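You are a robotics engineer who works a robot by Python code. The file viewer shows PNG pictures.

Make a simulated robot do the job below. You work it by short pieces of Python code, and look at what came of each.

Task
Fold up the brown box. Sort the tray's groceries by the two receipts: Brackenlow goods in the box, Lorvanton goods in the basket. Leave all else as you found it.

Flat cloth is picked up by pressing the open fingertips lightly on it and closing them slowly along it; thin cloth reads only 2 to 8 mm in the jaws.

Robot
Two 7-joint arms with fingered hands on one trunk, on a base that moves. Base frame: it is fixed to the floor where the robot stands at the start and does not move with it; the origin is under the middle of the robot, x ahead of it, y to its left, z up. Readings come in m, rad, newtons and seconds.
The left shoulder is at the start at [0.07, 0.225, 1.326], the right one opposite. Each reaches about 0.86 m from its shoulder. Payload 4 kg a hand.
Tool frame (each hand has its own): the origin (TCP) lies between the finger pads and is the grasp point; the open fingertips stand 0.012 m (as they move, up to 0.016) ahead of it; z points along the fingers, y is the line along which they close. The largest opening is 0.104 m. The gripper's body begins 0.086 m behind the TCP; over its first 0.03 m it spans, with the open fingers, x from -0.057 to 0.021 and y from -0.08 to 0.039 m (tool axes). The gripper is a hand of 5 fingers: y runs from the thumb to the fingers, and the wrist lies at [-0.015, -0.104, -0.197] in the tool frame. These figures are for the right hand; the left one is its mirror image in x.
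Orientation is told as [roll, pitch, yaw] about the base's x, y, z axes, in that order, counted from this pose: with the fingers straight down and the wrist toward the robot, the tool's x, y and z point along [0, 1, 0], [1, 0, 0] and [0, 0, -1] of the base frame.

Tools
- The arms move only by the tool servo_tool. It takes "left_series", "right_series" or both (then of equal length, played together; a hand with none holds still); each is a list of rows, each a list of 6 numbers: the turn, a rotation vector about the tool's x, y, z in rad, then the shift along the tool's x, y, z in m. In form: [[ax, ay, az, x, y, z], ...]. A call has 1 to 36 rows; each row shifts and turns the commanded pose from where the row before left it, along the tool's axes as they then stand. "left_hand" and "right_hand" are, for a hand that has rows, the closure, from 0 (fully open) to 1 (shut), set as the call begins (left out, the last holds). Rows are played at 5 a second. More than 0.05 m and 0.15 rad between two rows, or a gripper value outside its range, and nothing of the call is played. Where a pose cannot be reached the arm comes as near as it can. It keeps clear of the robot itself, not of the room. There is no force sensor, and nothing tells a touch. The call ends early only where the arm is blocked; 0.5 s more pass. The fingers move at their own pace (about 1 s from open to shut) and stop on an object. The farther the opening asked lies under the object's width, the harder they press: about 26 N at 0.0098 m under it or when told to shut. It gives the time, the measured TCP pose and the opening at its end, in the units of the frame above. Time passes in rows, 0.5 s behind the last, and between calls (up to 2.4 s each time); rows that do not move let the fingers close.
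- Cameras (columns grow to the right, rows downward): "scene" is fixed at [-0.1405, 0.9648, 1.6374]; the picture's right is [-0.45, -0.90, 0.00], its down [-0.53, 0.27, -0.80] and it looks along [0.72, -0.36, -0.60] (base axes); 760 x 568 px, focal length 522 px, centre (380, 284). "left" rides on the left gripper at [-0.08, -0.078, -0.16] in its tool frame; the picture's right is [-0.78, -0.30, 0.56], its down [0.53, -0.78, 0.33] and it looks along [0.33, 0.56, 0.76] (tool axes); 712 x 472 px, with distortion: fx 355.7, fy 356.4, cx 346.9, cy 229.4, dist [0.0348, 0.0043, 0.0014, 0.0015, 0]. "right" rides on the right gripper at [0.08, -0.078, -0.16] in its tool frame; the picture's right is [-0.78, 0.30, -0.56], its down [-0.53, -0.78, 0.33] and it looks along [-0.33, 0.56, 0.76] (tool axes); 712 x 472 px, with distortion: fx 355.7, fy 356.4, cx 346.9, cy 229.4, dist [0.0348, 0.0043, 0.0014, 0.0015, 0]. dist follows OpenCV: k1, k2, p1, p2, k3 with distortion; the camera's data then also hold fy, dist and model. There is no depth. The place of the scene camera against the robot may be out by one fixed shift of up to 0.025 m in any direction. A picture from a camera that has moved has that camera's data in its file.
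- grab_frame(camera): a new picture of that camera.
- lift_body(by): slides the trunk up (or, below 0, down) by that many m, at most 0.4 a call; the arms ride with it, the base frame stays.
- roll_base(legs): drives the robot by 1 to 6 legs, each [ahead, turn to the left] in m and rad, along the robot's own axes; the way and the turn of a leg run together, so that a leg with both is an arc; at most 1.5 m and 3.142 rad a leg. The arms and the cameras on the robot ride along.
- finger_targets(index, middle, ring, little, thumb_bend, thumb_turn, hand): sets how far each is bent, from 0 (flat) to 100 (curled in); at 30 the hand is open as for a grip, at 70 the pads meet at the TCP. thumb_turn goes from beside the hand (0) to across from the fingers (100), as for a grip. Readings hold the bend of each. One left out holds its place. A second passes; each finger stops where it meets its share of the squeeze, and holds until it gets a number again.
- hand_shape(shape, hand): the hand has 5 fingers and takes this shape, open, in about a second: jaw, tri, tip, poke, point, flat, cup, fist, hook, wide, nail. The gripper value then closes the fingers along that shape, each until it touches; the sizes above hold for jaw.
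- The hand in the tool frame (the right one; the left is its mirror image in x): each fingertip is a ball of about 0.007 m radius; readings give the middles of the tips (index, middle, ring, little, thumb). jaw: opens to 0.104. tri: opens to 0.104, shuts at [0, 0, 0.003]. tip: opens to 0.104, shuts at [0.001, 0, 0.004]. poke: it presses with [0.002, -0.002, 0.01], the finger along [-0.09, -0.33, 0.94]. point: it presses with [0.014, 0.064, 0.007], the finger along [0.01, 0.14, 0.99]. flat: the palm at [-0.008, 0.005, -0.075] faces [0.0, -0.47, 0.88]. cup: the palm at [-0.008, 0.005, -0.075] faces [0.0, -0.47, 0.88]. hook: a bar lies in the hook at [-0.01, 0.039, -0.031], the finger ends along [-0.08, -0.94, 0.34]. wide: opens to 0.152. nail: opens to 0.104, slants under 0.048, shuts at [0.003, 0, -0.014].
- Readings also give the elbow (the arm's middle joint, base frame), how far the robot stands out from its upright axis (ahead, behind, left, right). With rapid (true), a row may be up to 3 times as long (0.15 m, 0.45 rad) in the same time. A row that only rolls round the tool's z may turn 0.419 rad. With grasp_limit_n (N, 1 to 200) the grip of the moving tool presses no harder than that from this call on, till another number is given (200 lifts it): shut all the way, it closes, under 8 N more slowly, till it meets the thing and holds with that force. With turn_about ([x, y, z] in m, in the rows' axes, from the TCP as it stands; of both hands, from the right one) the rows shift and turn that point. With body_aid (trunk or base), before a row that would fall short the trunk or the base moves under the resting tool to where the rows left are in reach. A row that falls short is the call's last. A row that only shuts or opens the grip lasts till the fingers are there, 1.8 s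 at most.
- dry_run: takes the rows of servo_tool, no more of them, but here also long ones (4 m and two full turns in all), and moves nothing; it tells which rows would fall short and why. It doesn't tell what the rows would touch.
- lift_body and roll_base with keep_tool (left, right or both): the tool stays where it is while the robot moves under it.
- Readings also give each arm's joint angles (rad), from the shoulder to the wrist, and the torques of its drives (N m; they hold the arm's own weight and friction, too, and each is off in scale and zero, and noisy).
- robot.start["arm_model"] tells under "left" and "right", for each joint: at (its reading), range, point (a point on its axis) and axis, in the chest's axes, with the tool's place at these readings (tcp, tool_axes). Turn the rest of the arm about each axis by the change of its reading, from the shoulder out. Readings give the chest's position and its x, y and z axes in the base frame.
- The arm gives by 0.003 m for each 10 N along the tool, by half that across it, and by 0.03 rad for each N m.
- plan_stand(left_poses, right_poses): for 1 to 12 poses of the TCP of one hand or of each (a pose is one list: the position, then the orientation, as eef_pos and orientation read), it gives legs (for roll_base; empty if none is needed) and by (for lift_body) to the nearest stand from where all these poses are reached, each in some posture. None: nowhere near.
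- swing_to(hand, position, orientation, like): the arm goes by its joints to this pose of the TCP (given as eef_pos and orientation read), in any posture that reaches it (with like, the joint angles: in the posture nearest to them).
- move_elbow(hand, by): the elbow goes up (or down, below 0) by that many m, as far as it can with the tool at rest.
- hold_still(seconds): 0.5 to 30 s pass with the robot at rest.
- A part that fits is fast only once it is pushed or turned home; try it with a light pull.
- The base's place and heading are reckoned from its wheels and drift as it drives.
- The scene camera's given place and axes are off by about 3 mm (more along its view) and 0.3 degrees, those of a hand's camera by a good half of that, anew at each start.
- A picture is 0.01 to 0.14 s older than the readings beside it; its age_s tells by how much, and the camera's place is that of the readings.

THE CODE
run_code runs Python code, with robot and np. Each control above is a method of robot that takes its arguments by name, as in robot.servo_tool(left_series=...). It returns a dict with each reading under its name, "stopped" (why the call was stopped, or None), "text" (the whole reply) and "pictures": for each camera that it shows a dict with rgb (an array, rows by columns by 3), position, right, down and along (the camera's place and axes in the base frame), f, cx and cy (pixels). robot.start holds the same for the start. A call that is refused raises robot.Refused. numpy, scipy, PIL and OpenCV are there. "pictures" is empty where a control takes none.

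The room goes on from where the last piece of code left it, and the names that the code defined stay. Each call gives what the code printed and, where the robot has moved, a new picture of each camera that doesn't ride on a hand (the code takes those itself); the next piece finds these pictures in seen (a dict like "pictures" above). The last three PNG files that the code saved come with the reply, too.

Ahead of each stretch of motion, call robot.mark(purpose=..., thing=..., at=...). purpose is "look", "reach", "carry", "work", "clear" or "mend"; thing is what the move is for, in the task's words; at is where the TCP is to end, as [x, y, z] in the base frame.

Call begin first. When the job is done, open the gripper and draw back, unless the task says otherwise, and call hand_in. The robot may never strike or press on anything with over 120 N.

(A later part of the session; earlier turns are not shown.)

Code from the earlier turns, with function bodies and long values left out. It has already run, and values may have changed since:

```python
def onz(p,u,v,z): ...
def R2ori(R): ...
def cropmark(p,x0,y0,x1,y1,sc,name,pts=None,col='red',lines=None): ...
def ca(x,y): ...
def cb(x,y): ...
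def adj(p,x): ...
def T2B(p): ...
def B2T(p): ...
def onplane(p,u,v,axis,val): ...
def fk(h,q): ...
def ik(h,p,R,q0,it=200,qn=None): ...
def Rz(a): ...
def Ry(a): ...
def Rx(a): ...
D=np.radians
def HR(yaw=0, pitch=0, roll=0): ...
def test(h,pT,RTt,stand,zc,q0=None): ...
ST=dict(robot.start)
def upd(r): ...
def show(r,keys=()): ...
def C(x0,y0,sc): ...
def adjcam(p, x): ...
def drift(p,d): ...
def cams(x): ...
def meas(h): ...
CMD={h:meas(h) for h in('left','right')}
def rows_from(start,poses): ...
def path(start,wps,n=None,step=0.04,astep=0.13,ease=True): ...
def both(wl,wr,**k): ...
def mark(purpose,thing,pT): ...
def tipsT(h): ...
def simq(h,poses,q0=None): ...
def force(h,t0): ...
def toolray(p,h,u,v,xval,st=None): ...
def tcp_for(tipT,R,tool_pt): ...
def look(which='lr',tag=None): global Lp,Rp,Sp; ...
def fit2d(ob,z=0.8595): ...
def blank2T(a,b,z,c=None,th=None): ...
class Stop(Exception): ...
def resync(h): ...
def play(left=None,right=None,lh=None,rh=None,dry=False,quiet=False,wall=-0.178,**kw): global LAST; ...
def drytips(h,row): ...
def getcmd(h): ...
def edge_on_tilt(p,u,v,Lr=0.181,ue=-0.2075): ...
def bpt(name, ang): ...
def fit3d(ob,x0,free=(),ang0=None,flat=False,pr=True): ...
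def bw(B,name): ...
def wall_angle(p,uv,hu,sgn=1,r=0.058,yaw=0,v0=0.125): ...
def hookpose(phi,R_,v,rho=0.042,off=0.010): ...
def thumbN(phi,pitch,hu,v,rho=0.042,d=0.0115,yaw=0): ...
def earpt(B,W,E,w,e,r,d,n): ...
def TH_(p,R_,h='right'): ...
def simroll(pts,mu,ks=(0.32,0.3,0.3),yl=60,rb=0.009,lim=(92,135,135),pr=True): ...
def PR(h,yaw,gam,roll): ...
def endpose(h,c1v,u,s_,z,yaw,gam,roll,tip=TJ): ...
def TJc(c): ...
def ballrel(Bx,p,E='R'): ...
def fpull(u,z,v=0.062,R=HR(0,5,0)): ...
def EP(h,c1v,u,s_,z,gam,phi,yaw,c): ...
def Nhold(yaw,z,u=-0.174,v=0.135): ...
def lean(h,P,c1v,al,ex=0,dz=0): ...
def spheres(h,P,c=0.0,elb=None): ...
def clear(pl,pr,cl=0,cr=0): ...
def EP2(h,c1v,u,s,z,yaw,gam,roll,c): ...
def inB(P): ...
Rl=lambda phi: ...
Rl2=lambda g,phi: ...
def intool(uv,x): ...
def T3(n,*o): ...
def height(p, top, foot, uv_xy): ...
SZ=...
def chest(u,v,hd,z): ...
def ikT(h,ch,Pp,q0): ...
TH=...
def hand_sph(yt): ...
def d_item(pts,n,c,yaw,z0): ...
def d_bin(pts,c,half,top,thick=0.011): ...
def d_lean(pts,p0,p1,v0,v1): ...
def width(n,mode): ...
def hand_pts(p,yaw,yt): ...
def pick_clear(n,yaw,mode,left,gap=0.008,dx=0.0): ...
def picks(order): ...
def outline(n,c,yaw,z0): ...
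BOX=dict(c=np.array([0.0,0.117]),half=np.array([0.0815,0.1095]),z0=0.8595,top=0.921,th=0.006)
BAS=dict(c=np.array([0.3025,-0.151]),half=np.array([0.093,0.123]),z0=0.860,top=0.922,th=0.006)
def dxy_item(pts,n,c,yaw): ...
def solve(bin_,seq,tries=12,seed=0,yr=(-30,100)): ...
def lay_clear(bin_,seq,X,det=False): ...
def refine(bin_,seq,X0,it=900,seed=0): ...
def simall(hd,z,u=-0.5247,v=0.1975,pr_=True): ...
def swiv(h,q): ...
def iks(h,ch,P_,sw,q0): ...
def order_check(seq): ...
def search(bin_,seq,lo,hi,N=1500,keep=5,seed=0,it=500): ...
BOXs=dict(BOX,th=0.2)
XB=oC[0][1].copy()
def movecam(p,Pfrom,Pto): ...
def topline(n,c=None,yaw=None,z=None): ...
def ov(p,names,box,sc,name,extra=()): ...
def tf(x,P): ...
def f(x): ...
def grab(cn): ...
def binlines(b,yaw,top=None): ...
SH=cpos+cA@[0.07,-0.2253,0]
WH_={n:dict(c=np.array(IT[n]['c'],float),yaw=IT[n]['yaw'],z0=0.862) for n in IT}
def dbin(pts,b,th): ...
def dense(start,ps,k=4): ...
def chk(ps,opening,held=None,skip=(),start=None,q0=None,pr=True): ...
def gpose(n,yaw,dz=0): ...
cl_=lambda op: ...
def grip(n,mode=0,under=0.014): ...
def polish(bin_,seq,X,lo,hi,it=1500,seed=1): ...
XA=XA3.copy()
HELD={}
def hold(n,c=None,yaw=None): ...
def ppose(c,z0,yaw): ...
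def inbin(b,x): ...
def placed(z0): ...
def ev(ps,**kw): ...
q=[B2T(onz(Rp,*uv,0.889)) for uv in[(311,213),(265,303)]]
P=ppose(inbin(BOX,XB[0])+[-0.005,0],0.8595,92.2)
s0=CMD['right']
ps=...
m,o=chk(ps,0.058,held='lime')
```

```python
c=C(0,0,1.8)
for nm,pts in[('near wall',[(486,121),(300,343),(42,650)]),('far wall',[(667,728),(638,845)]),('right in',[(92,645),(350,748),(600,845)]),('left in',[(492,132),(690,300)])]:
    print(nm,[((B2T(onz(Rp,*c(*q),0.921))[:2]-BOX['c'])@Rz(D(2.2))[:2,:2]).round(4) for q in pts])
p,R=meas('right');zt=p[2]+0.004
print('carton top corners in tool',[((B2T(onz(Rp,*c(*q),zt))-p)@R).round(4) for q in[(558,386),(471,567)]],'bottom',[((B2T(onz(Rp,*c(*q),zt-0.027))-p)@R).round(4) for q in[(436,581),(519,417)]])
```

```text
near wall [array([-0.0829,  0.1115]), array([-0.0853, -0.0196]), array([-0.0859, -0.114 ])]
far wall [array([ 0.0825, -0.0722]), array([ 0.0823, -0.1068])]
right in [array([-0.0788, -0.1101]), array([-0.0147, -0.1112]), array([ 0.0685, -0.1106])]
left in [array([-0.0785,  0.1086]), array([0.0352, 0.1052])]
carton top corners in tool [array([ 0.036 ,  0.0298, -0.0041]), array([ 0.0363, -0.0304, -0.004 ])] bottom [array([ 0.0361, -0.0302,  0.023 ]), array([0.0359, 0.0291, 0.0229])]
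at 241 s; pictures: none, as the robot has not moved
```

```python
BOX['c']=BOX['c']+[-0.001,-0.0015];BOXs['c']=BOX['c']
HELD['pts']=HELD['pts']+[0.0006,0.0015,0];HELD['bot']=HELD['bot']+[0.0006,0.0015,0]
def down(P,step=0.026):
    s0=CMD['right'];h=s0[0][2]-P[0][2]
    return path(s0,[(P[0]+[0,0,h*0.7],P[1]),(P[0]+[0,0,0.012],P[1])],step=step)+[(P[0]+[0,0,0.004],P[1]),P]
P=ppose(inbin(BOX,XB[0])-[0.0015,0.0005],0.8580,92.5)
ps=down(P);m,o=chk(ps,0.058,held='lime');print(P[0])
assert m>0.004
r=play(right=ps)
look('r')
```

```text
6 rows; near: ['box 10@5', 'L:box 14@2', 'L:basket 111@2', 'basket 111@5', 'shelf 124@0', 'L:card 137@5']
  ik 0.0002 margin 0.29 j1 swivel [62, 63, 63, 63, 64, 64] elbow vmin -0.137 zmin 1.080 max dq 0.05
[0.0307 0.0771 0.881 ]
t 242.5 stopped None
left T [-0.4686  0.6736  0.9397] rpyT [-0.   0.1 82.7] open 0.0388 jaw elbow [-0.767  0.69   1.234]
   q [1.408, 0.876, -1.937, 2.278, 0.557, -1.539, 2.025] tau [11.97, 0.99, 7.08, 2.22, -0.71, -0.4, 0.08]
right T [0.0312 0.0775 0.8853] rpyT [-0.1  0.1 92.6] open 0.0552 jaw elbow [-0.243 -0.126  1.079]
   q [-0.799, 0.552, 0.993, 1.785, 1.539, -1.41, -1.278] tau [-3.07, 8.83, 4.6, 3.52, 0.34, 0.39, -0.11]
base [-0.5267  0.1991] 57.73 chest z 1.2786
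  err left [-1.6 -1.2  0.6] [-0.2 -0.1 -0.1]
  err right [0.5 0.4 4.3] [-0.1 -0.1  0.1]
at 242 s; pictures: scene, r.png
```

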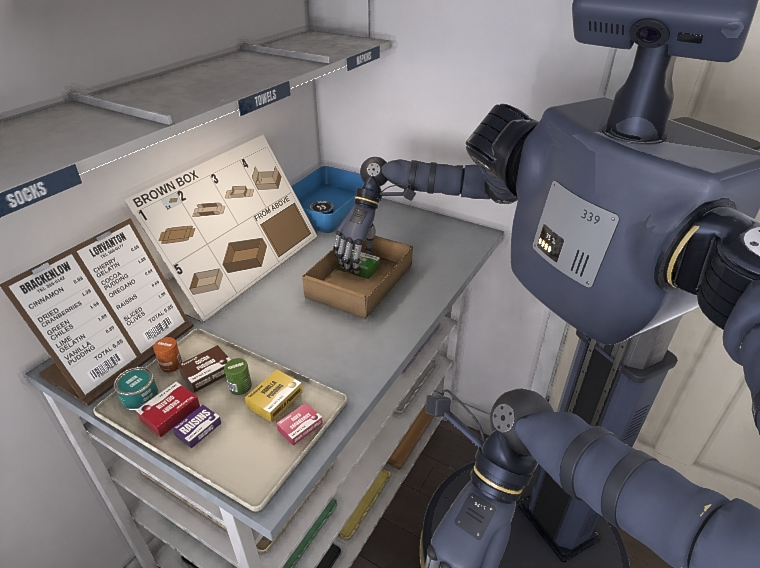

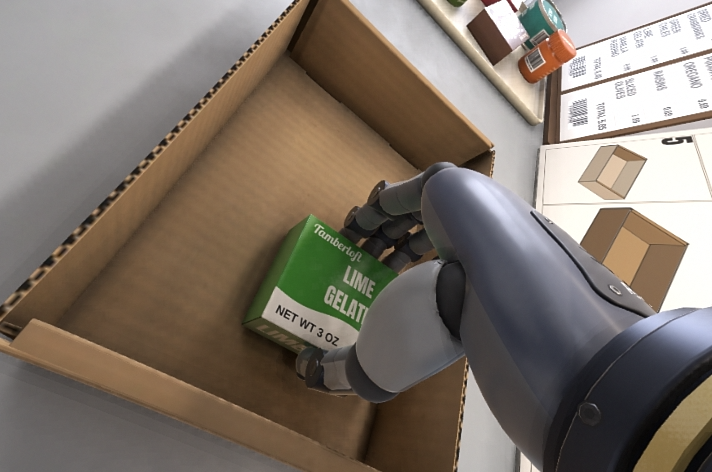

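```python
BOX['z0']=BOXs['z0']=0.862;BOX['top']=BOXs['top']=0.923
placed(0.862)
def release(op,thing):
    s0=CMD['right'];e=max(meas('right')[0][2]-s0[0][2]-0.001,0)
    ps=[(s0[0]+[0,0,e],s0[1]),(s0[0]+[0,0,e+0.003],s0[1])]
    mark('clear',thing,ps[-1][0]);r=play(right=ps,rh=cl_(op),quiet=True);print('released, opening',r['right_opening'])
s0=(CMD['right'][0]+[0,0,0.006],CMD['right'][1]);g=gpose('cran',74.4,-0.0005)
def way(s0): return path(s0,[(s0[0]+[0,0,0.035],s0[1]),(s0[0]+[0,0.025,0.068],HR(91)),((-0.03,0.33,0.965),HR(82)),(g[0]+[0.012,-0.035,0.062],HR(76)),(g[0]+[0,0,0.03],g[1]),(g[0]+[0,0,0.009],g[1])],step=0.046,astep=0.14)+[(g[0]+[0,0,0.002],g[1]),g]
ps=way(s0);m,o=chk(ps,0.079,start=s0);print(o[-1][0].round(2))
```

```text
placed lime [0.0373 0.0771 0.8623] 92.4
17 rows; near: ['cran 7@15', 'box 8@0', 'lime 8@0', 'van 10@16', 'rim 17@16', 'oreg 64@11']
  ik 0.0001 margin 0.24 j4 swivel [63, 60, 60, 53, 38, 35] elbow vmin -0.134 zmin 0.994 max dq 0.23
[ 0.28  0.45 -0.54  1.91  0.33 -1.28  0.36]
at 242 s; pictures: none, as the robot has not moved
```

```python
release(0.078,'lime gelatin')
ps=way(CMD['right']);m,o=chk(ps,0.078);assert m>0.004
mark('reach','dried cranberries',g[0])
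r=play(right=ps)
look('')
cropmark(Rp,150,100,600,472,2.6,'a.png',lines=[T2B(topline(n)) for n in('cran','van','oreg','rais')],pts=[T2B(t) for t in tipsT('right')])
```

```text
released, opening 0.0672
17 rows; near: ['cran 6@15', 'lime 7@0', 'box 8@0', 'van 9@16', 'rim 17@16', 'oreg 65@11']
  ik 0.0001 margin 0.24 j4 swivel [63, 60, 60, 54, 38, 35] elbow vmin -0.134 zmin 0.993 max dq 0.23
t 247.1 stopped None
left T [-0.4659  0.6745  0.9397] rpyT [-0.   0.1 82.7] open 0.0388 jaw elbow [-0.765  0.691  1.236]
   q [1.403, 0.874, -1.941, 2.274, 0.552, -1.536, 2.026] tau [12.17, 2.09, 7.54, 2.68, -0.64, -0.4, 0.03]
right T [-0.1343  0.5499  0.8766] rpyT [-0.1 -0.1 74.6] open 0.0796 jaw elbow [-0.147  0.146  0.988]
   q [0.248, 0.401, -0.482, 1.909, 0.309, -1.292, 0.293] tau [9.69, 2.15, 3.54, 6.75, -0.33, 0.82, -0.01]
base [-0.5266  0.1992] 57.73 chest z 1.2795
  err left [ 1.1 -0.2  0.6] [-0.2 -0.1 -0.1]
  err right [1.1 0.2 0.1] [ 0.  -0.1  0.2]
at 247 s; pictures: scene, a.png
```

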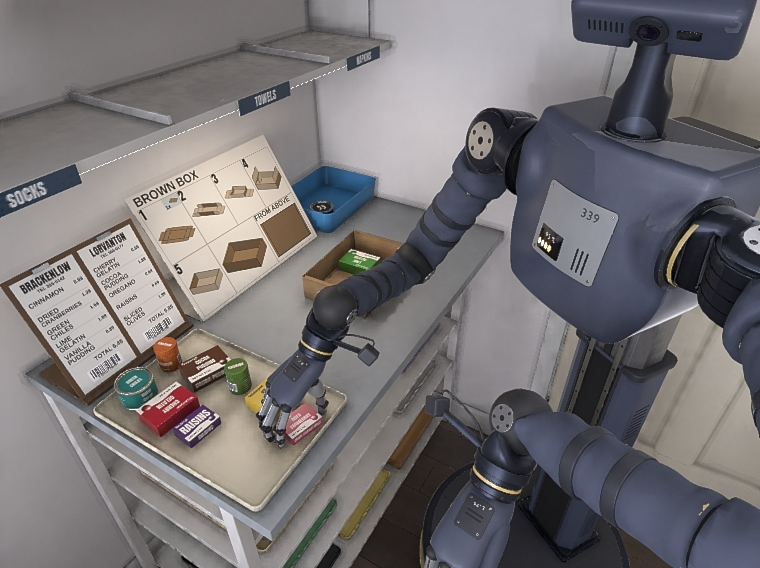

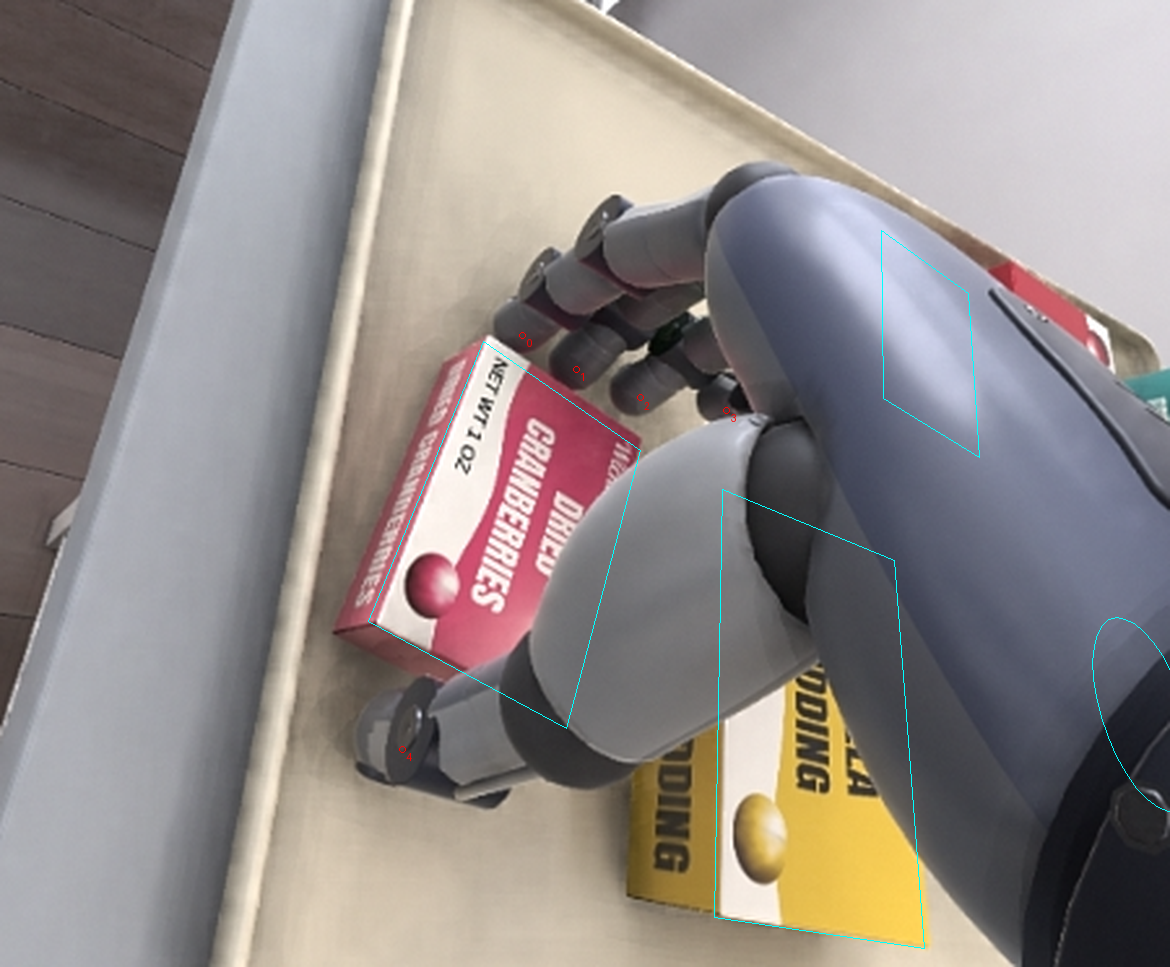

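```python
r=grip('cran',1,0.009);print(r['right_bend'])
look('r')
t=np.array(r['right_fingertips']);p,R=meas('right');yc=(t[:2,1].mean()+t[4,1])/2
c0=np.r_[WH_['cran']['c']+[0.0005,0.0005],0];c0=c0+R[:,1]*(yc-(c0-p)[:2]@R[:2,1])
hold('cran',c0[:2])
P=ppose(inbin(BOX,XB[1])-[0.0005,0.0005],0.8605,92.3);s0=CMD['right']
def carry(mids,P,hup=0.072,first=(0,0,0.03)):
    s0=CMD['right']
    return path(s0,[(s0[0]+first,s0[1])]+mids+[(P[0]+[0,0,hup*0.62],P[1]),(P[0]+[0,0,0.012],P[1])],step=0.044,astep=0.14)+[(P[0]+[0,0,0.004],P[1]),P]
ps=carry([(s0[0]+[0.02,-0.05,0.068],HR(78)),((-0.04,0.30,0.962),HR(88)),(P[0]+[0,0.035,0.078],P[1])],P)
m,o=chk(ps,0.06,held='cran');print(o[-1][0].round(2),P[0]);print([p[0].round(3).tolist() for p in ps[-7:]])
```

```text
t 248.2 opening 0.0608 tips [[0.0059, 0.0378, 0.0037], [-0.011, 0.0381, 0.0045], [-0.0277, 0.037, 0.0008], [-0.0431, 0.0346, -0.0116], [0.0011, -0.0383, 0.0031]] [-0.1343  0.5497  0.8768]
[47.0, 46.0, 47.0, 51.0, 47.0, 99.0]
held cran bottom centre in tool [-0.0052 -0.0002  0.0148] dyaw -90.2
17 rows; near: ['lime 3@16', 'van 5@0', 'L:box 9@13', 'L:lime 9@15', 'L:rim 10@0', 'box 12@15']
  ik 0.0001 margin 0.08 j1 swivel [31, 43, 63, 68, 73, 75] elbow vmin -0.163 zmin 0.989 max dq 0.22
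[-1.01  0.42  0.94  2.    1.57 -1.24 -1.27] [-0.043   0.078   0.8753]
[[-0.042, 0.17, 0.958], [-0.043, 0.13, 0.955], [-0.043, 0.093, 0.943], [-0.043, 0.078, 0.907], [-0.043, 0.078, 0.887], [-0.043, 0.078, 0.879], [-0.043, 0.078, 0.875]]
at 248 s; pictures: scene, r.png
```

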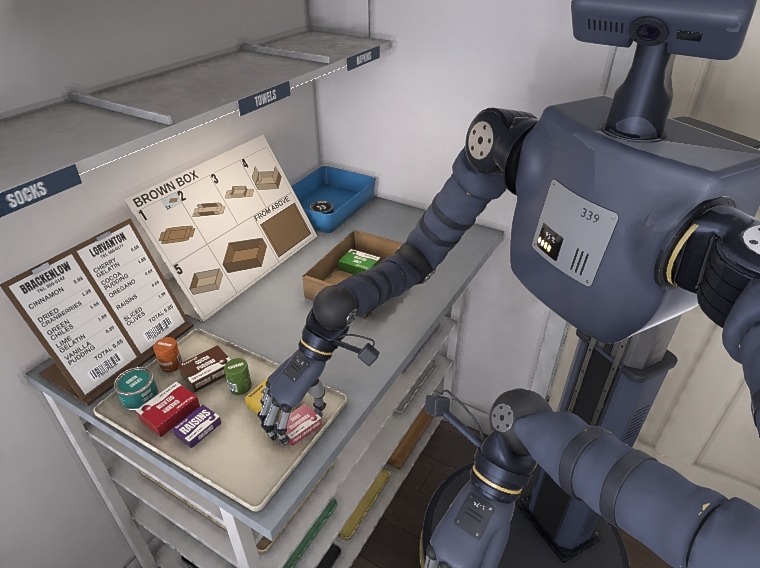

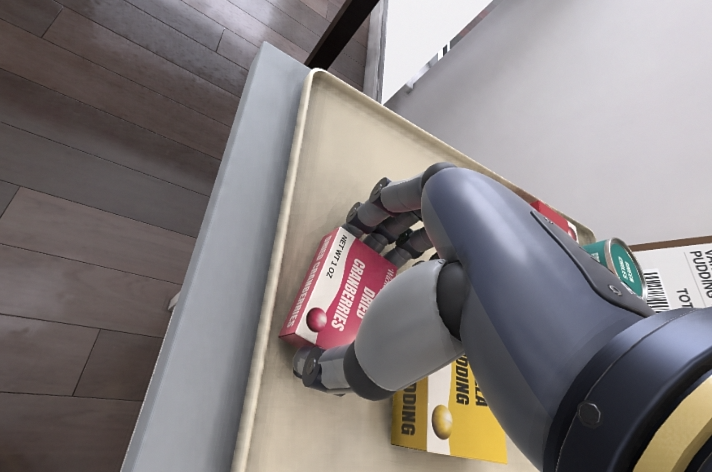

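```python
XB[1,1]+=0.005
P=ppose(inbin(BOX,XB[1])-[0.001,0.0005],0.8605,92.3)
ps=carry([(s0[0]+[0.02,-0.05,0.068],HR(80)),((-0.02,0.30,0.962),HR(90)),(P[0]+[0.003,0.03,0.078],P[1])],P)
m,o=chk(ps,0.06,held='cran');assert m>0.004
mark('carry','dried cranberries',P[0])
r=play(right=ps)
look('r')
```

```text
17 rows; near: ['van 5@0', 'lime 8@16', 'L:box 8@13', 'L:lime 10@15', 'L:rim 10@0', 'box 11@15']
  ik 0.0001 margin 0.11 j1 swivel [31, 44, 63, 66, 71, 73] elbow vmin -0.158 zmin 0.989 max dq 0.21
t 252.1 stopped None
left T [-0.4659  0.6742  0.9398] rpyT [ 0.1  0.1 82.7] open 0.0388 jaw elbow [-0.766  0.696  1.235]
   q [1.405, 0.876, -1.939, 2.276, 0.553, -1.538, 2.026] tau [12.04, 0.92, 7.72, 2.58, -0.65, -0.53, 0.06]
right T [-0.0444  0.0838  0.8766] rpyT [-0.1  0.3 92.1] open 0.0591 jaw elbow [-0.317 -0.115  1.064]
   q [-0.833, 0.314, 1.009, 2.014, 1.438, -1.44, -1.26] tau [-4.87, 6.29, 5.06, 5.12, 0.68, 0.26, 0.02]
base [-0.5267  0.1991] 57.73 chest z 1.278
  err left [ 1.2 -0.5  0.7] [-0.2  0.  -0.1]
  err right [-0.7  0.8  1.3] [-0.3 -0.1 -0.2]
at 252 s; pictures: scene, r.png
```

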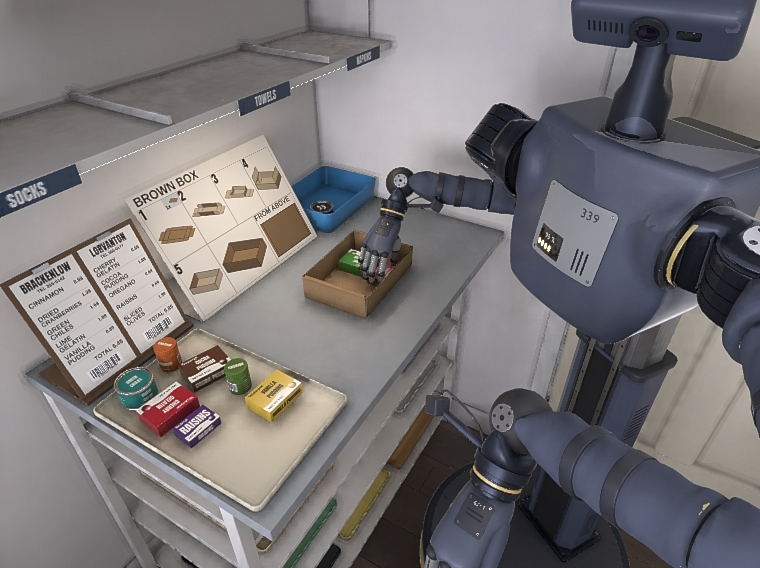

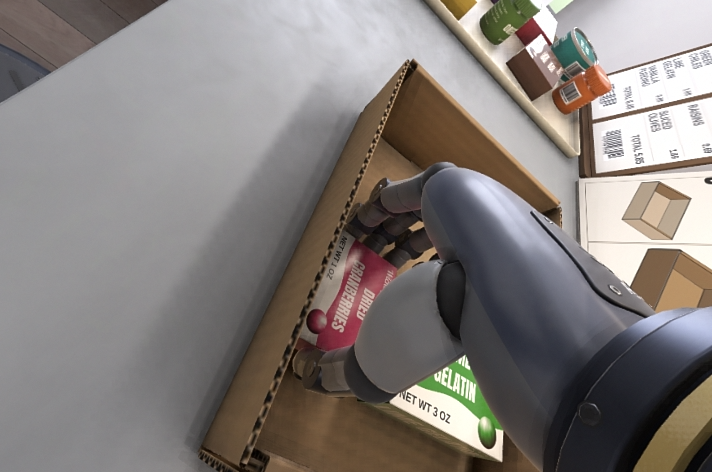

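```python
placed(0.862)
def goto(g,mids,up=0.035,h=0.03):
    s0=CMD['right']
    return path(s0,[(s0[0]+[0,0,up],s0[1])]+mids+[(g[0]+[0,0,h],g[1]),(g[0]+[0,0,0.009],g[1])],step=0.046,astep=0.14)+[(g[0]+[0,0,0.002],g[1]),g]
g=gpose('oreg',68,-0.001)
def mids(): s0=CMD['right'];return [(s0[0]+[0.005,0.025,0.072],HR(91)),((0.0,0.33,0.97),HR(78)),(g[0]+[-0.004,-0.035,0.055],HR(69))]
m,o=chk(goto(g,mids()),0.074)
assert m>0.003
release(0.074,'dried cranberries')
ps=goto(g,mids());m,o=chk(ps,0.074);assert m>0.003
mark('reach','oregano',g[0])
r=play(right=ps)
look('')
cropmark(Rp,150,100,600,472,2.6,'a.png',lines=[T2B(topline(n)) for n in('van','oreg','rais','cocoa')],pts=[T2B(t) for t in tipsT('right')])
```

```text
placed cran [-0.0392  0.0837  0.8618] 1.9
15 rows; near: ['cran 4@0', 'box 11@0', 'oreg 16@12', 'lime 16@0', 'cocoa 20@14', 'van 27@14']
  ik 0.0001 margin 0.25 j4 swivel [61, 57, 51, 48, 38, 38] elbow vmin -0.127 zmin 1.024 max dq 0.20
released, opening 0.0748
15 rows; near: ['cran 4@0', 'box 11@0', 'oreg 16@12', 'lime 17@0', 'cocoa 20@14', 'van 27@14']
  ik 0.0001 margin 0.25 j4 swivel [61, 57, 52, 48, 38, 38] elbow vmin -0.128 zmin 1.024 max dq 0.20
t 256.9 stopped None
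left T [-0.4658  0.6745  0.9397] rpyT [ 0.1  0.1 82.7] open 0.0388 jaw elbow [-0.766  0.696  1.235]
   q [1.405, 0.876, -1.939, 2.276, 0.553, -1.538, 2.026] tau [12.38, 1.78, 7.48, 2.47, -0.64, -0.46, 0.06]
right T [0.0255 0.5324 0.9102] rpyT [-0.2 -0.1 67.8] open 0.0748 jaw elbow [-0.101  0.148  1.016]
   q [0.367, 0.529, -0.229, 1.693, 0.552, -1.271, 0.091] tau [11.98, 5.72, 4.56, 5.89, -0.15, 0.89, -0.05]
base [-0.5267  0.1992] 57.73 chest z 1.2779
  err left [ 1.2 -0.2  0.6] [-0.2  0.  -0.1]
  err right [2.2 0.3 0.2] [-0.  -0.2 -0.2]
at 257 s; pictures: scene, a.png
```

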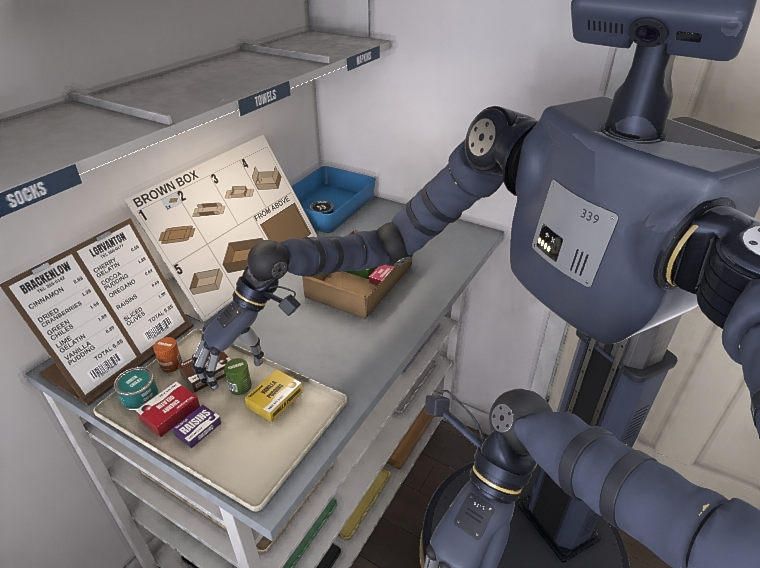

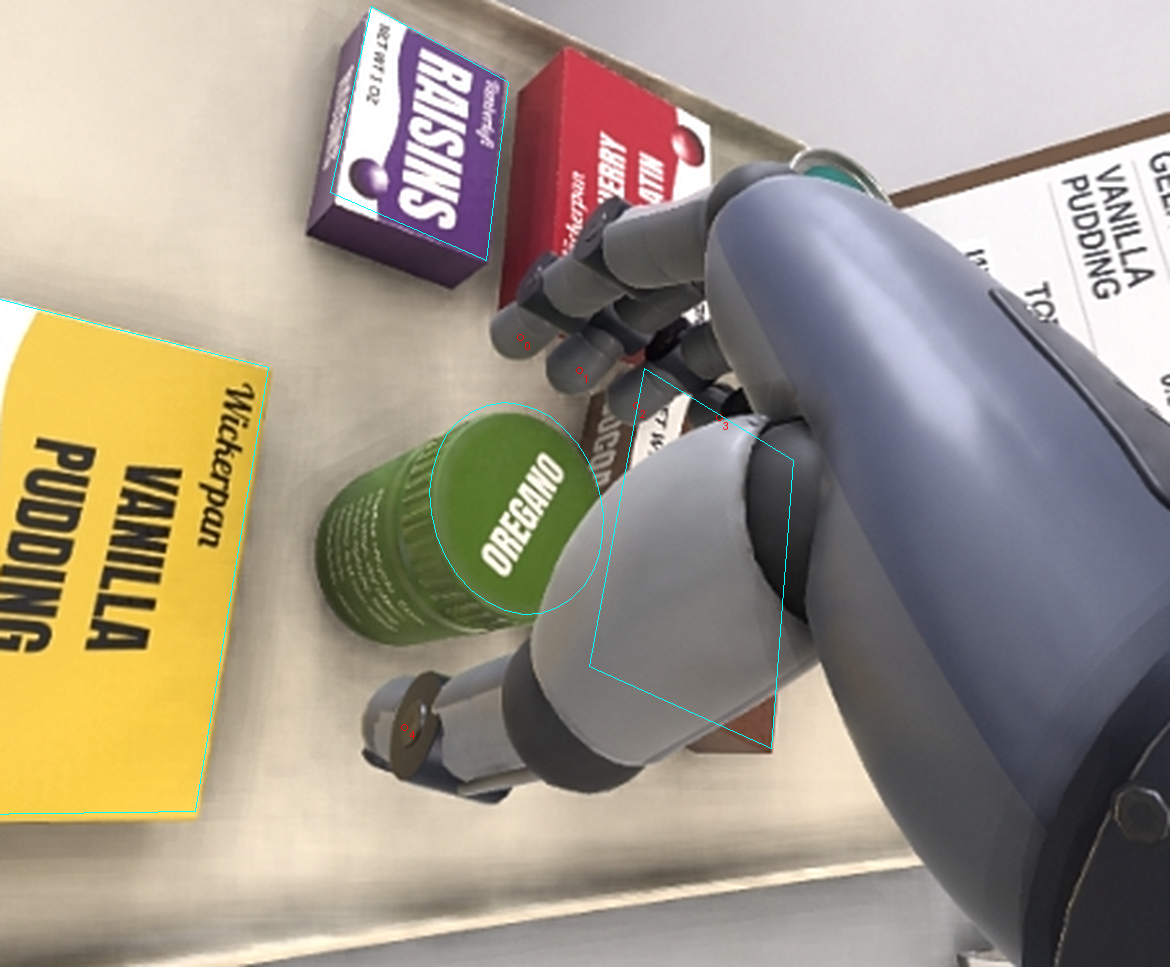

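```python
SZ['oreg']=SZ['cinn']=0.041
r=grip('oreg',0,0.014);print(r['right_bend'])
look('')
t=np.array(r['right_fingertips']);p,R=meas('right');yc=(t[:2,1].mean()+t[4,1])/2
c0=p+R@[-0.002,yc,0];hold('oreg',c0[:2])
cropmark(Rp,200,150,500,420,3.5,'a.png',lines=[T2B(topline('oreg',c0[:2])),T2B(topline('oreg',c0[:2],z=0.862))])
P=ppose(inbin(BAS,XA[1])-[0.0005,0.0005],0.862,XA[1][2]+1);s0=CMD['right']
ps=carry([(s0[0]+[0.012,-0.045,0.07],HR(63)),((0.10,0.28,0.998),HR(35)),((0.195,0.02,1.0),HR(0)),(P[0]+[-0.035,-0.005,0.088],HR(-13))],P,hup=0.085)
m,o=chk(ps,0.04,held='oreg');print(o[-1][0].round(2),P[0]);print([p[0].round(3).tolist() for p in ps[-8:]])
m2,_=chk([P,(P[0]+[0,0,0.06],P[1])],0.052,skip=['oreg'],start=P)
```

```text
t 258.4 opening 0.0338 tips [[0.0063, 0.0239, 0.0038], [-0.0111, 0.0242, 0.0036], [-0.0266, 0.0171, 0.0001], [-0.0417, 0.0199, -0.0121], [-0.0008, -0.0254, 0.0029]] [0.0256 0.5321 0.9101]
[57.0, 57.0, 63.0, 63.0, 56.0, 100.0]
held oreg bottom centre in tool [-0.0019 -0.0007  0.0481] dyaw -67.8
22 rows; near: ['olives 11@21', 'basket 11@21', 'L:basket 12@18', 'L:olives 15@18', 'back 24@18', 'L:van 24@0']
  ik 0.0001 margin 0.36 j4 swivel [35, 41, 43, 40, 38, 41] elbow vmin -0.070 zmin 1.022 max dq 0.19
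[-0.21  0.91  0.93  1.02  0.49 -1.06  0.33] [ 0.3277 -0.0584  0.9101]
[[0.214, -0.005, 1.0], [0.247, -0.04, 0.999], [0.283, -0.062, 0.999], [0.318, -0.06, 0.982], [0.328, -0.058, 0.943], [0.328, -0.058, 0.922], [0.328, -0.058, 0.914], [0.328, -0.058, 0.91]]
2 rows; near: ['olives 7@0', 'basket 8@0', 'back 21@0', 'card 27@0', 'shelf 66@1', 'box 167@0']
  ik 0.0001 margin 0.81 j1 swivel [47, 47, 47, 47, 47, 46] elbow vmin -0.058 zmin 1.100 max dq 1.12
at 258 s; pictures: scene, a.png
```

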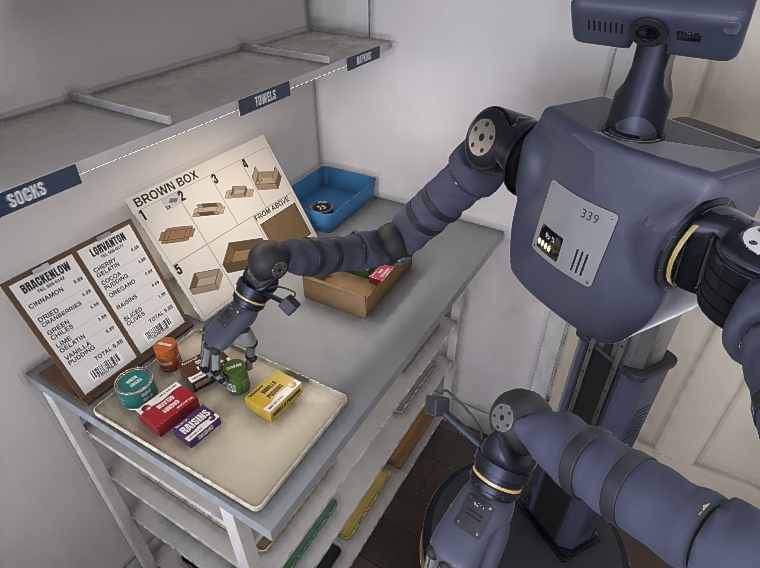

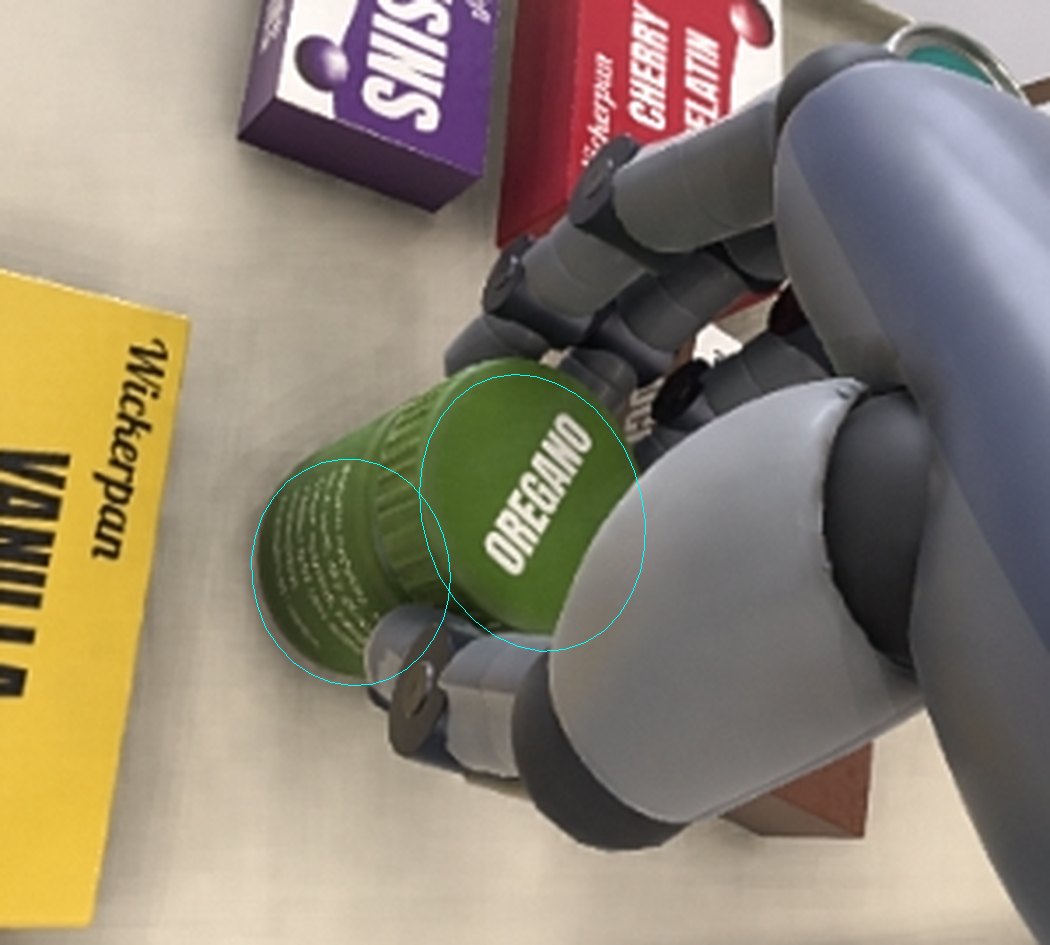

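```python
HELD['bot']=HELD['bot']+[0,0.001,0];HELD['pts']=HELD['pts']+[0,0.001,0]
P=ppose(inbin(BAS,XA[1])-[0.0,0.001],0.8612,XA[1][2]+1)
ps=carry([(s0[0]+[0.012,-0.045,0.07],HR(63)),((0.10,0.28,0.998),HR(35)),((0.195,0.02,1.0),HR(0)),(P[0]+[-0.028,-0.005,0.088],HR(-13))],P,hup=0.085)
m,o=chk(ps,0.04,held='oreg');assert m>0.006
mark('carry','oregano',P[0])
r=play(right=ps)
look('r')
```

```text
22 rows; near: ['olives 11@21', 'basket 11@21', 'L:basket 13@18', 'L:olives 16@18', 'L:card 24@15', 'back 24@18']
  ik 0.0001 margin 0.36 j4 swivel [35, 41, 43, 40, 38, 41] elbow vmin -0.070 zmin 1.022 max dq 0.20
t 263.4 stopped None
left T [-0.4657  0.6742  0.9399] rpyT [ 0.1  0.1 82.7] open 0.0388 jaw elbow [-0.766  0.696  1.235]
   q [1.405, 0.876, -1.939, 2.276, 0.553, -1.538, 2.026] tau [12.26, 1.29, 7.16, 2.4, -0.62, -0.38, 0.07]
right T [ 0.3282 -0.0582  0.911 ] rpyT [  0.   -0.2 -15.9] open 0.0317 jaw elbow [-0.087 -0.025  1.084]
   q [-0.161, 0.888, 0.958, 1.019, 0.438, -1.075, 0.291] tau [2.0, 20.58, 4.02, 6.85, -0.24, 0.72, 0.02]
base [-0.5268  0.1991] 57.73 chest z 1.2778
  err left [ 1.4 -0.5  0.8] [-0.2  0.  -0.1]
  err right [1.  0.4 1.7] [-0.1 -0.2 -0.2]
at 263 s; pictures: scene, r.png
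```

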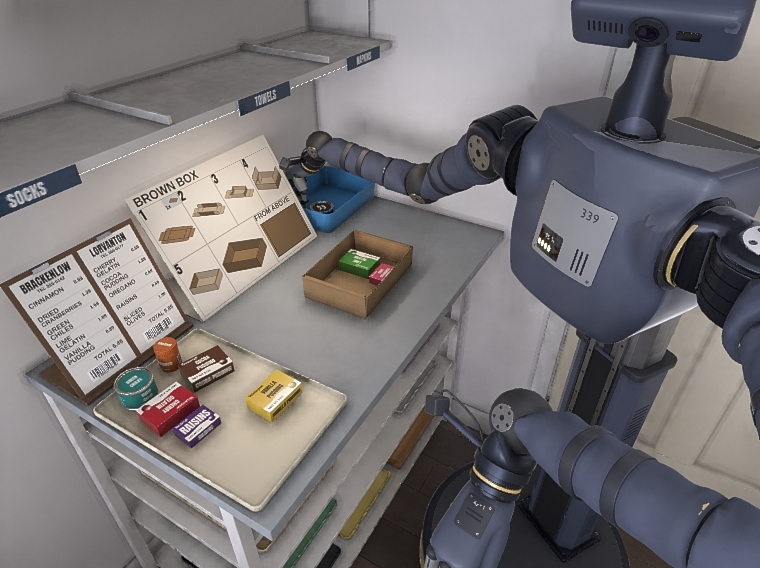

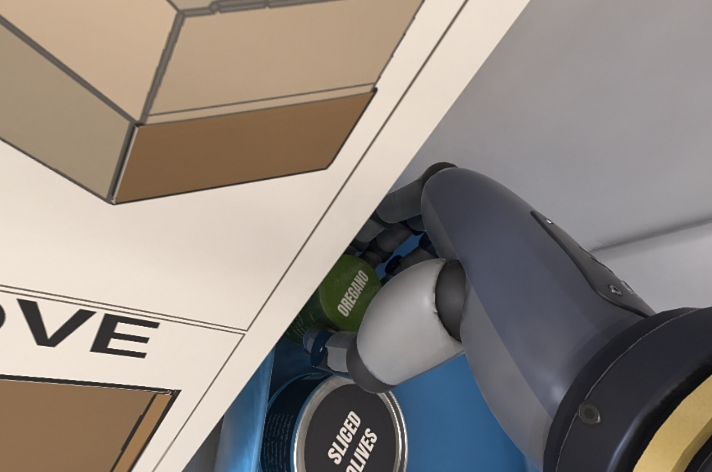

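```python
placed(0.8635)
def release2(op,thing,up=0.04,run=True):
    s0=CMD['right'];e=max(meas('right')[0][2]-s0[0][2]-0.0015,0)
    ps=[(s0[0]+[0,0,e+d],s0[1]) for d in(0,0,0.001,0.005,0.018,up)]
    if run: mark('clear',thing,ps[-1][0]);r=play(right=ps,rh=cl_(op),quiet=True);print('released, opening',r['right_opening'])
    return ps
g=gpose('van',-3.4,-0.001)
def trav(s0,g,mids,h=0.03):
    return path(s0,mids+[(g[0]+[0,0,h],g[1]),(g[0]+[0,0,0.009],g[1])],step=0.046,astep=0.14)+[(g[0]+[0,0,0.002],g[1]),g]
p1=release2(0.052,'oregano',run=False);chk(p1,0.052)
s0=p1[-1]
md=[(s0[0]+[-0.045,0.0,0.025],HR(-12)),((0.17,0.03,0.975),HR(2)),((0.05,0.30,0.96),HR(10)),(g[0]+[0.018,-0.04,0.052],HR(1))]
ps=trav(s0,g,md);m,o=chk(ps,0.078,start=s0);print(o[-1][0].round(2))
```

```text
placed oreg [ 0.3281 -0.0602  0.8629] -83.7
6 rows; near: ['oreg 5@0', 'olives 7@0', 'basket 8@0', 'back 21@0', 'card 27@0', 'shelf 86@5']
  ik 0.0002 margin 0.83 j6 swivel [36, 36, 36, 36, 36, 36] elbow vmin -0.034 zmin 1.082 max dq 0.05
21 rows; near: ['van 7@19', 'card 19@3', 'back 20@0', 'basket 23@0', 'oreg 26@0', 'rim 29@20']
  ik 0.0002 margin 0.08 j6 swivel [36, 37, 35, 26, 14, 11] elbow vmin -0.062 zmin 0.972 max dq 0.22
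[ 0.34  0.08 -0.35  1.68 -0.46 -1.82  1.23]
at 263 s; pictures: none, as the robot has not moved
```

```python
def armclear(o):
    d=[]
    for q,e,el,wr in o:
        pts=np.array([SH+(el-SH)*t for t in(0.6,0.8,1)]+[el+(wr-el)*t for t in(0.15,0.3,0.5,0.7)]);d.append((min(dbin(pts,BOX,0.008).min(),(pts[:,2]-0.857).min())-0.052))
    print('  arm-box mm',int(min(d)*1000),'@',int(np.argmin(d)),'elbow end',o[-1][2].round(3));return min(d)
for a,b in[(((0.155,0.02,0.975),2),((0.05,0.30,0.96),10)),(((0.155,0.02,0.975),-8),((0.03,0.28,0.965),-3)),(((0.155,0.02,0.985),-8),((0.0,0.26,0.985),0)),(((0.155,0.02,0.975),10),((0.02,0.28,0.97),25))]:
    md=[(s0[0]+[-0.05,-0.003,0.025],HR(-13)),(a[0],HR(a[1])),(b[0],HR(b[1])),(g[0]+[0.012,-0.04,0.052],HR(0))]
    ps=trav(s0,g,md);m,o=chk(ps,0.078,start=s0);armclear(o)
```

```text
21 rows; near: ['van 7@19', 'back 20@0', 'basket 23@0', 'oreg 26@0', 'rim 29@20', 'box 29@10']
  ik 0.0002 margin 0.07 j6 swivel [36, 37, 35, 26, 13, 11] elbow vmin -0.065 zmin 0.970 max dq 0.22
  arm-box mm 54 @ 13 elbow end [-0.216  0.233  0.973]
21 rows; near: ['van 7@19', 'back 20@0', 'basket 23@0', 'oreg 26@0', 'rim 29@20', 'box 31@10']
  ik 0.0002 margin 0.02 j6 swivel [36, 36, 33, 23, 15, 12] elbow vmin -0.062 zmin 0.969 max dq 0.22
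  arm-box mm 57 @ 13 elbow end [-0.212  0.232  0.974]
21 rows; near: ['van 7@19', 'back 20@0', 'basket 23@0', 'oreg 26@0', 'rim 29@20', 'olives 33@0']
  ik 0.0042 margin 0.02 j4 swivel [36, 36, 34, 10, 2, 0] elbow vmin -0.063 zmin 0.954 max dq 0.22
  arm-box mm 44 @ 12 elbow end [-0.258  0.246  0.969]
21 rows; near: ['van 7@19', 'back 20@0', 'basket 23@0', 'oreg 26@0', 'card 28@3', 'rim 29@20']
  ik 0.0002 margin 0.09 j6 swivel [36, 38, 36, 26, 11, 9] elbow vmin -0.069 zmin 0.967 max dq 0.22
  arm-box mm 57 @ 14 elbow end [-0.224  0.235  0.972]
at 263 s; pictures: none, as the robot has not moved
```

```python
release2(0.052,'oregano');s0=CMD['right']
md=[(s0[0]+[-0.05,-0.003,0.025],HR(-13)),((0.16,0.02,0.975),HR(4)),((0.065,0.31,0.957),HR(14)),(g[0]+[0.02,-0.035,0.045],HR(1))]
ps=trav(s0,g,md,h=0.026);m,o=chk(ps,0.078);armclear(o);assert m>0.004 and max(x[1] for x in o)<0.002
mark('reach','vanilla pudding',g[0])
r=play(right=ps,rh=cl_(0.080))
look('')
cropmark(Rp,150,100,600,472,2.6,'a.png',lines=[T2B(topline(n)) for n in('van','cherry','rais','cocoa')],pts=[T2B(t) for t in tipsT('right')])
```

```text
released, opening 0.0503
21 rows; near: ['van 7@18', 'back 20@0', 'basket 23@0', 'oreg 26@0', 'box 28@10', 'rim 29@20']
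  ik 0.0001 margin 0.12 j6 swivel [37, 38, 36, 28, 14, 11] elbow vmin -0.069 zmin 0.975 max dq 0.20
  arm-box mm 50 @ 13 elbow end [-0.217  0.232  0.976]
t 270.6 stopped None
left T [-0.4659  0.6744  0.9397] rpyT [ 0.1  0.1 82.7] open 0.0388 jaw elbow [-0.763  0.693  1.235]
   q [1.405, 0.874, -1.939, 2.274, 0.553, -1.538, 2.026] tau [12.23, 1.58, 7.27, 2.46, -0.63, -0.42, 0.1]
right T [-0.0492  0.529   0.8811] rpyT [-0.3 -0.1 -3.4] open 0.0819 jaw elbow [-0.219  0.235  0.975]
   q [0.346, 0.066, -0.33, 1.67, -0.475, -1.81, 1.211] tau [11.57, 0.11, 1.19, 6.96, -0.74, 0.23, -0.03]
base [-0.5267  0.1992] 57.73 chest z 1.2795
  err left [ 1.1 -0.4  0.6] [-0.2  0.  -0.1]
  err right [2.1 0.8 1.1] [-0.3 -0.  -0. ]
at 271 s; pictures: scene, a.png
```

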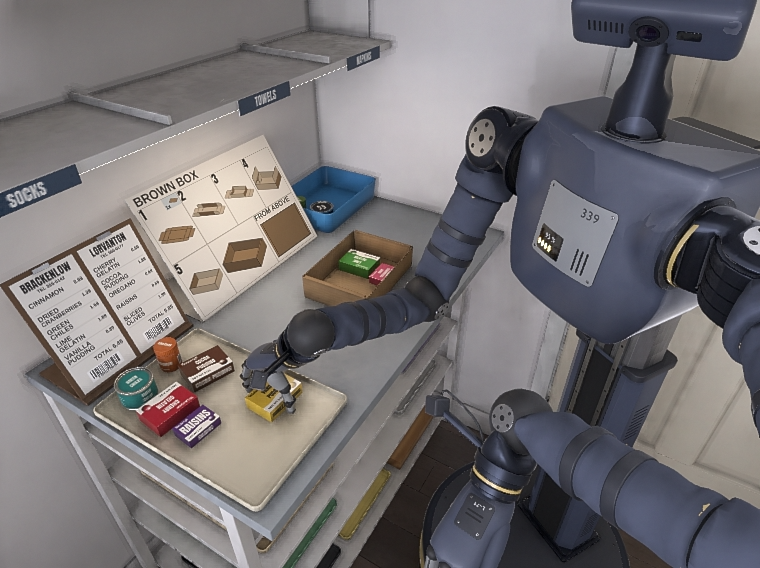

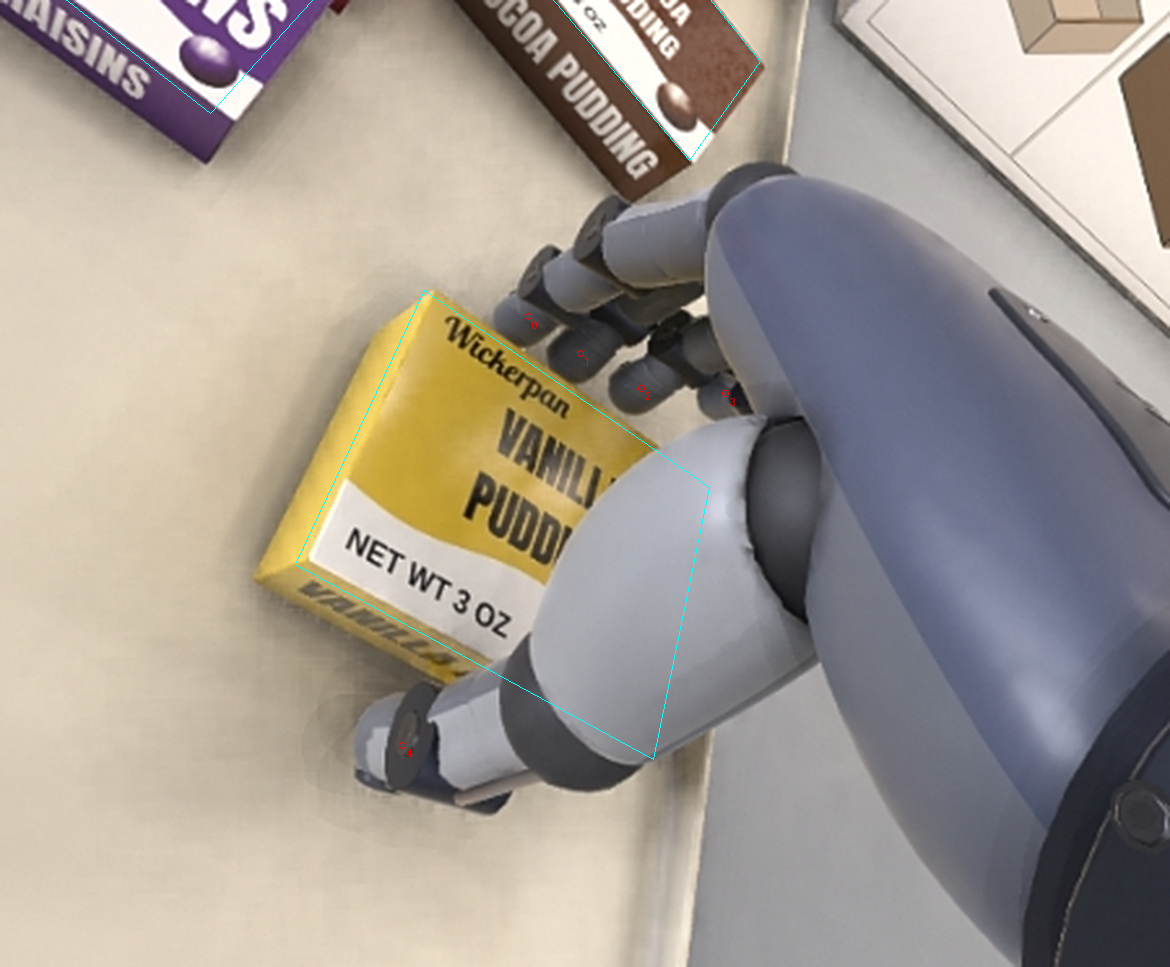

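```python
c=C(150,100,2.6)
q=[B2T(onz(Rp,*c(*uv),0.889)) for uv in[(433,291),(309,559)]];sh=((q[0]+q[1])/2-topline('van')[:2].mean(0))[:2];print(sh)
WH_['van']['c']=WH_['van']['c']+sh
r=grip('van',0,0.016);print(r['right_bend'])
look('')
def centred(n):
    t=np.array(ST['right_fingertips']);p,R=meas('right');yc=(t[:2,1].mean()+t[4,1])/2+0.0008
    c0=np.r_[WH_[n]['c'],0];return (c0+R[:,1]*(yc-(c0-p)[:2]@R[:2,1]))[:2]
hold('van',centred('van'))
cropmark(Rp,200,150,500,420,3.5,'a.png',lines=[T2B(topline('van',centred('van')))])
cropmark(Sp,295,220,425,325,8,'b.png',lines=[T2B(topline(n,WH_[n]['c'],WH_[n]['yaw'],0.862+TH[n])) for n in('lime','cran')]+[T2B(binlines(BOX,2.2)[1])])
P=ppose(WH_['lime']['c']-[0.0005,0.0005],0.8872,92.4);s0=CMD['right']
ps=carry([(s0[0]+[0.025,-0.03,0.06],HR(10)),((0.05,0.33,0.968),HR(52)),((0.05,0.16,0.966),HR(86)),(P[0]+[0.002,0.012,0.052],P[1])],P,hup=0.05,first=(0.002,0,0.028))
m,o=chk(ps,0.058,held='van',skip=['lime']);armclear(o);print(o[-1][0].round(2),P[0]);print([p[0].round(3).tolist() for p in ps[-8:]])
```

```text
[ 0.0014 -0.0018]
t 271.9 opening 0.0558 tips [[0.0069, 0.0361, 0.0038], [-0.0106, 0.0346, 0.0041], [-0.0284, 0.0355, -0.0002], [-0.0417, 0.0331, -0.0122], [0.0007, -0.036, 0.0033]] [-0.0491  0.5289  0.8808]
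[48.0, 48.0, 49.0, 51.0, 50.0, 99.0]
held van bottom centre in tool [-0.0084  0.0005  0.0188] dyaw -0.0
18 rows; near: ['L:cran 12@17', 'L:box 12@14', 'box 13@17', 'L:rim 20@0', 'rim 34@0', 'cran 36@17']
  ik 0.0001 margin 0.14 j6 swivel [10, 20, 35, 51, 55, 58] elbow vmin -0.121 zmin 0.978 max dq 0.24
  arm-box mm 41 @ 5 elbow end [-0.248 -0.116  1.069]
[-0.75  0.51  1.07  1.83  1.51 -1.52 -1.24] [0.0284 0.0758 0.906 ]
[[0.05, 0.227, 0.967], [0.05, 0.186, 0.967], [0.048, 0.146, 0.966], [0.035, 0.102, 0.961], [0.028, 0.076, 0.937], [0.028, 0.076, 0.918], [0.028, 0.076, 0.91], [0.028, 0.076, 0.906]]
at 272 s; pictures: scene, a.png, b.png
```

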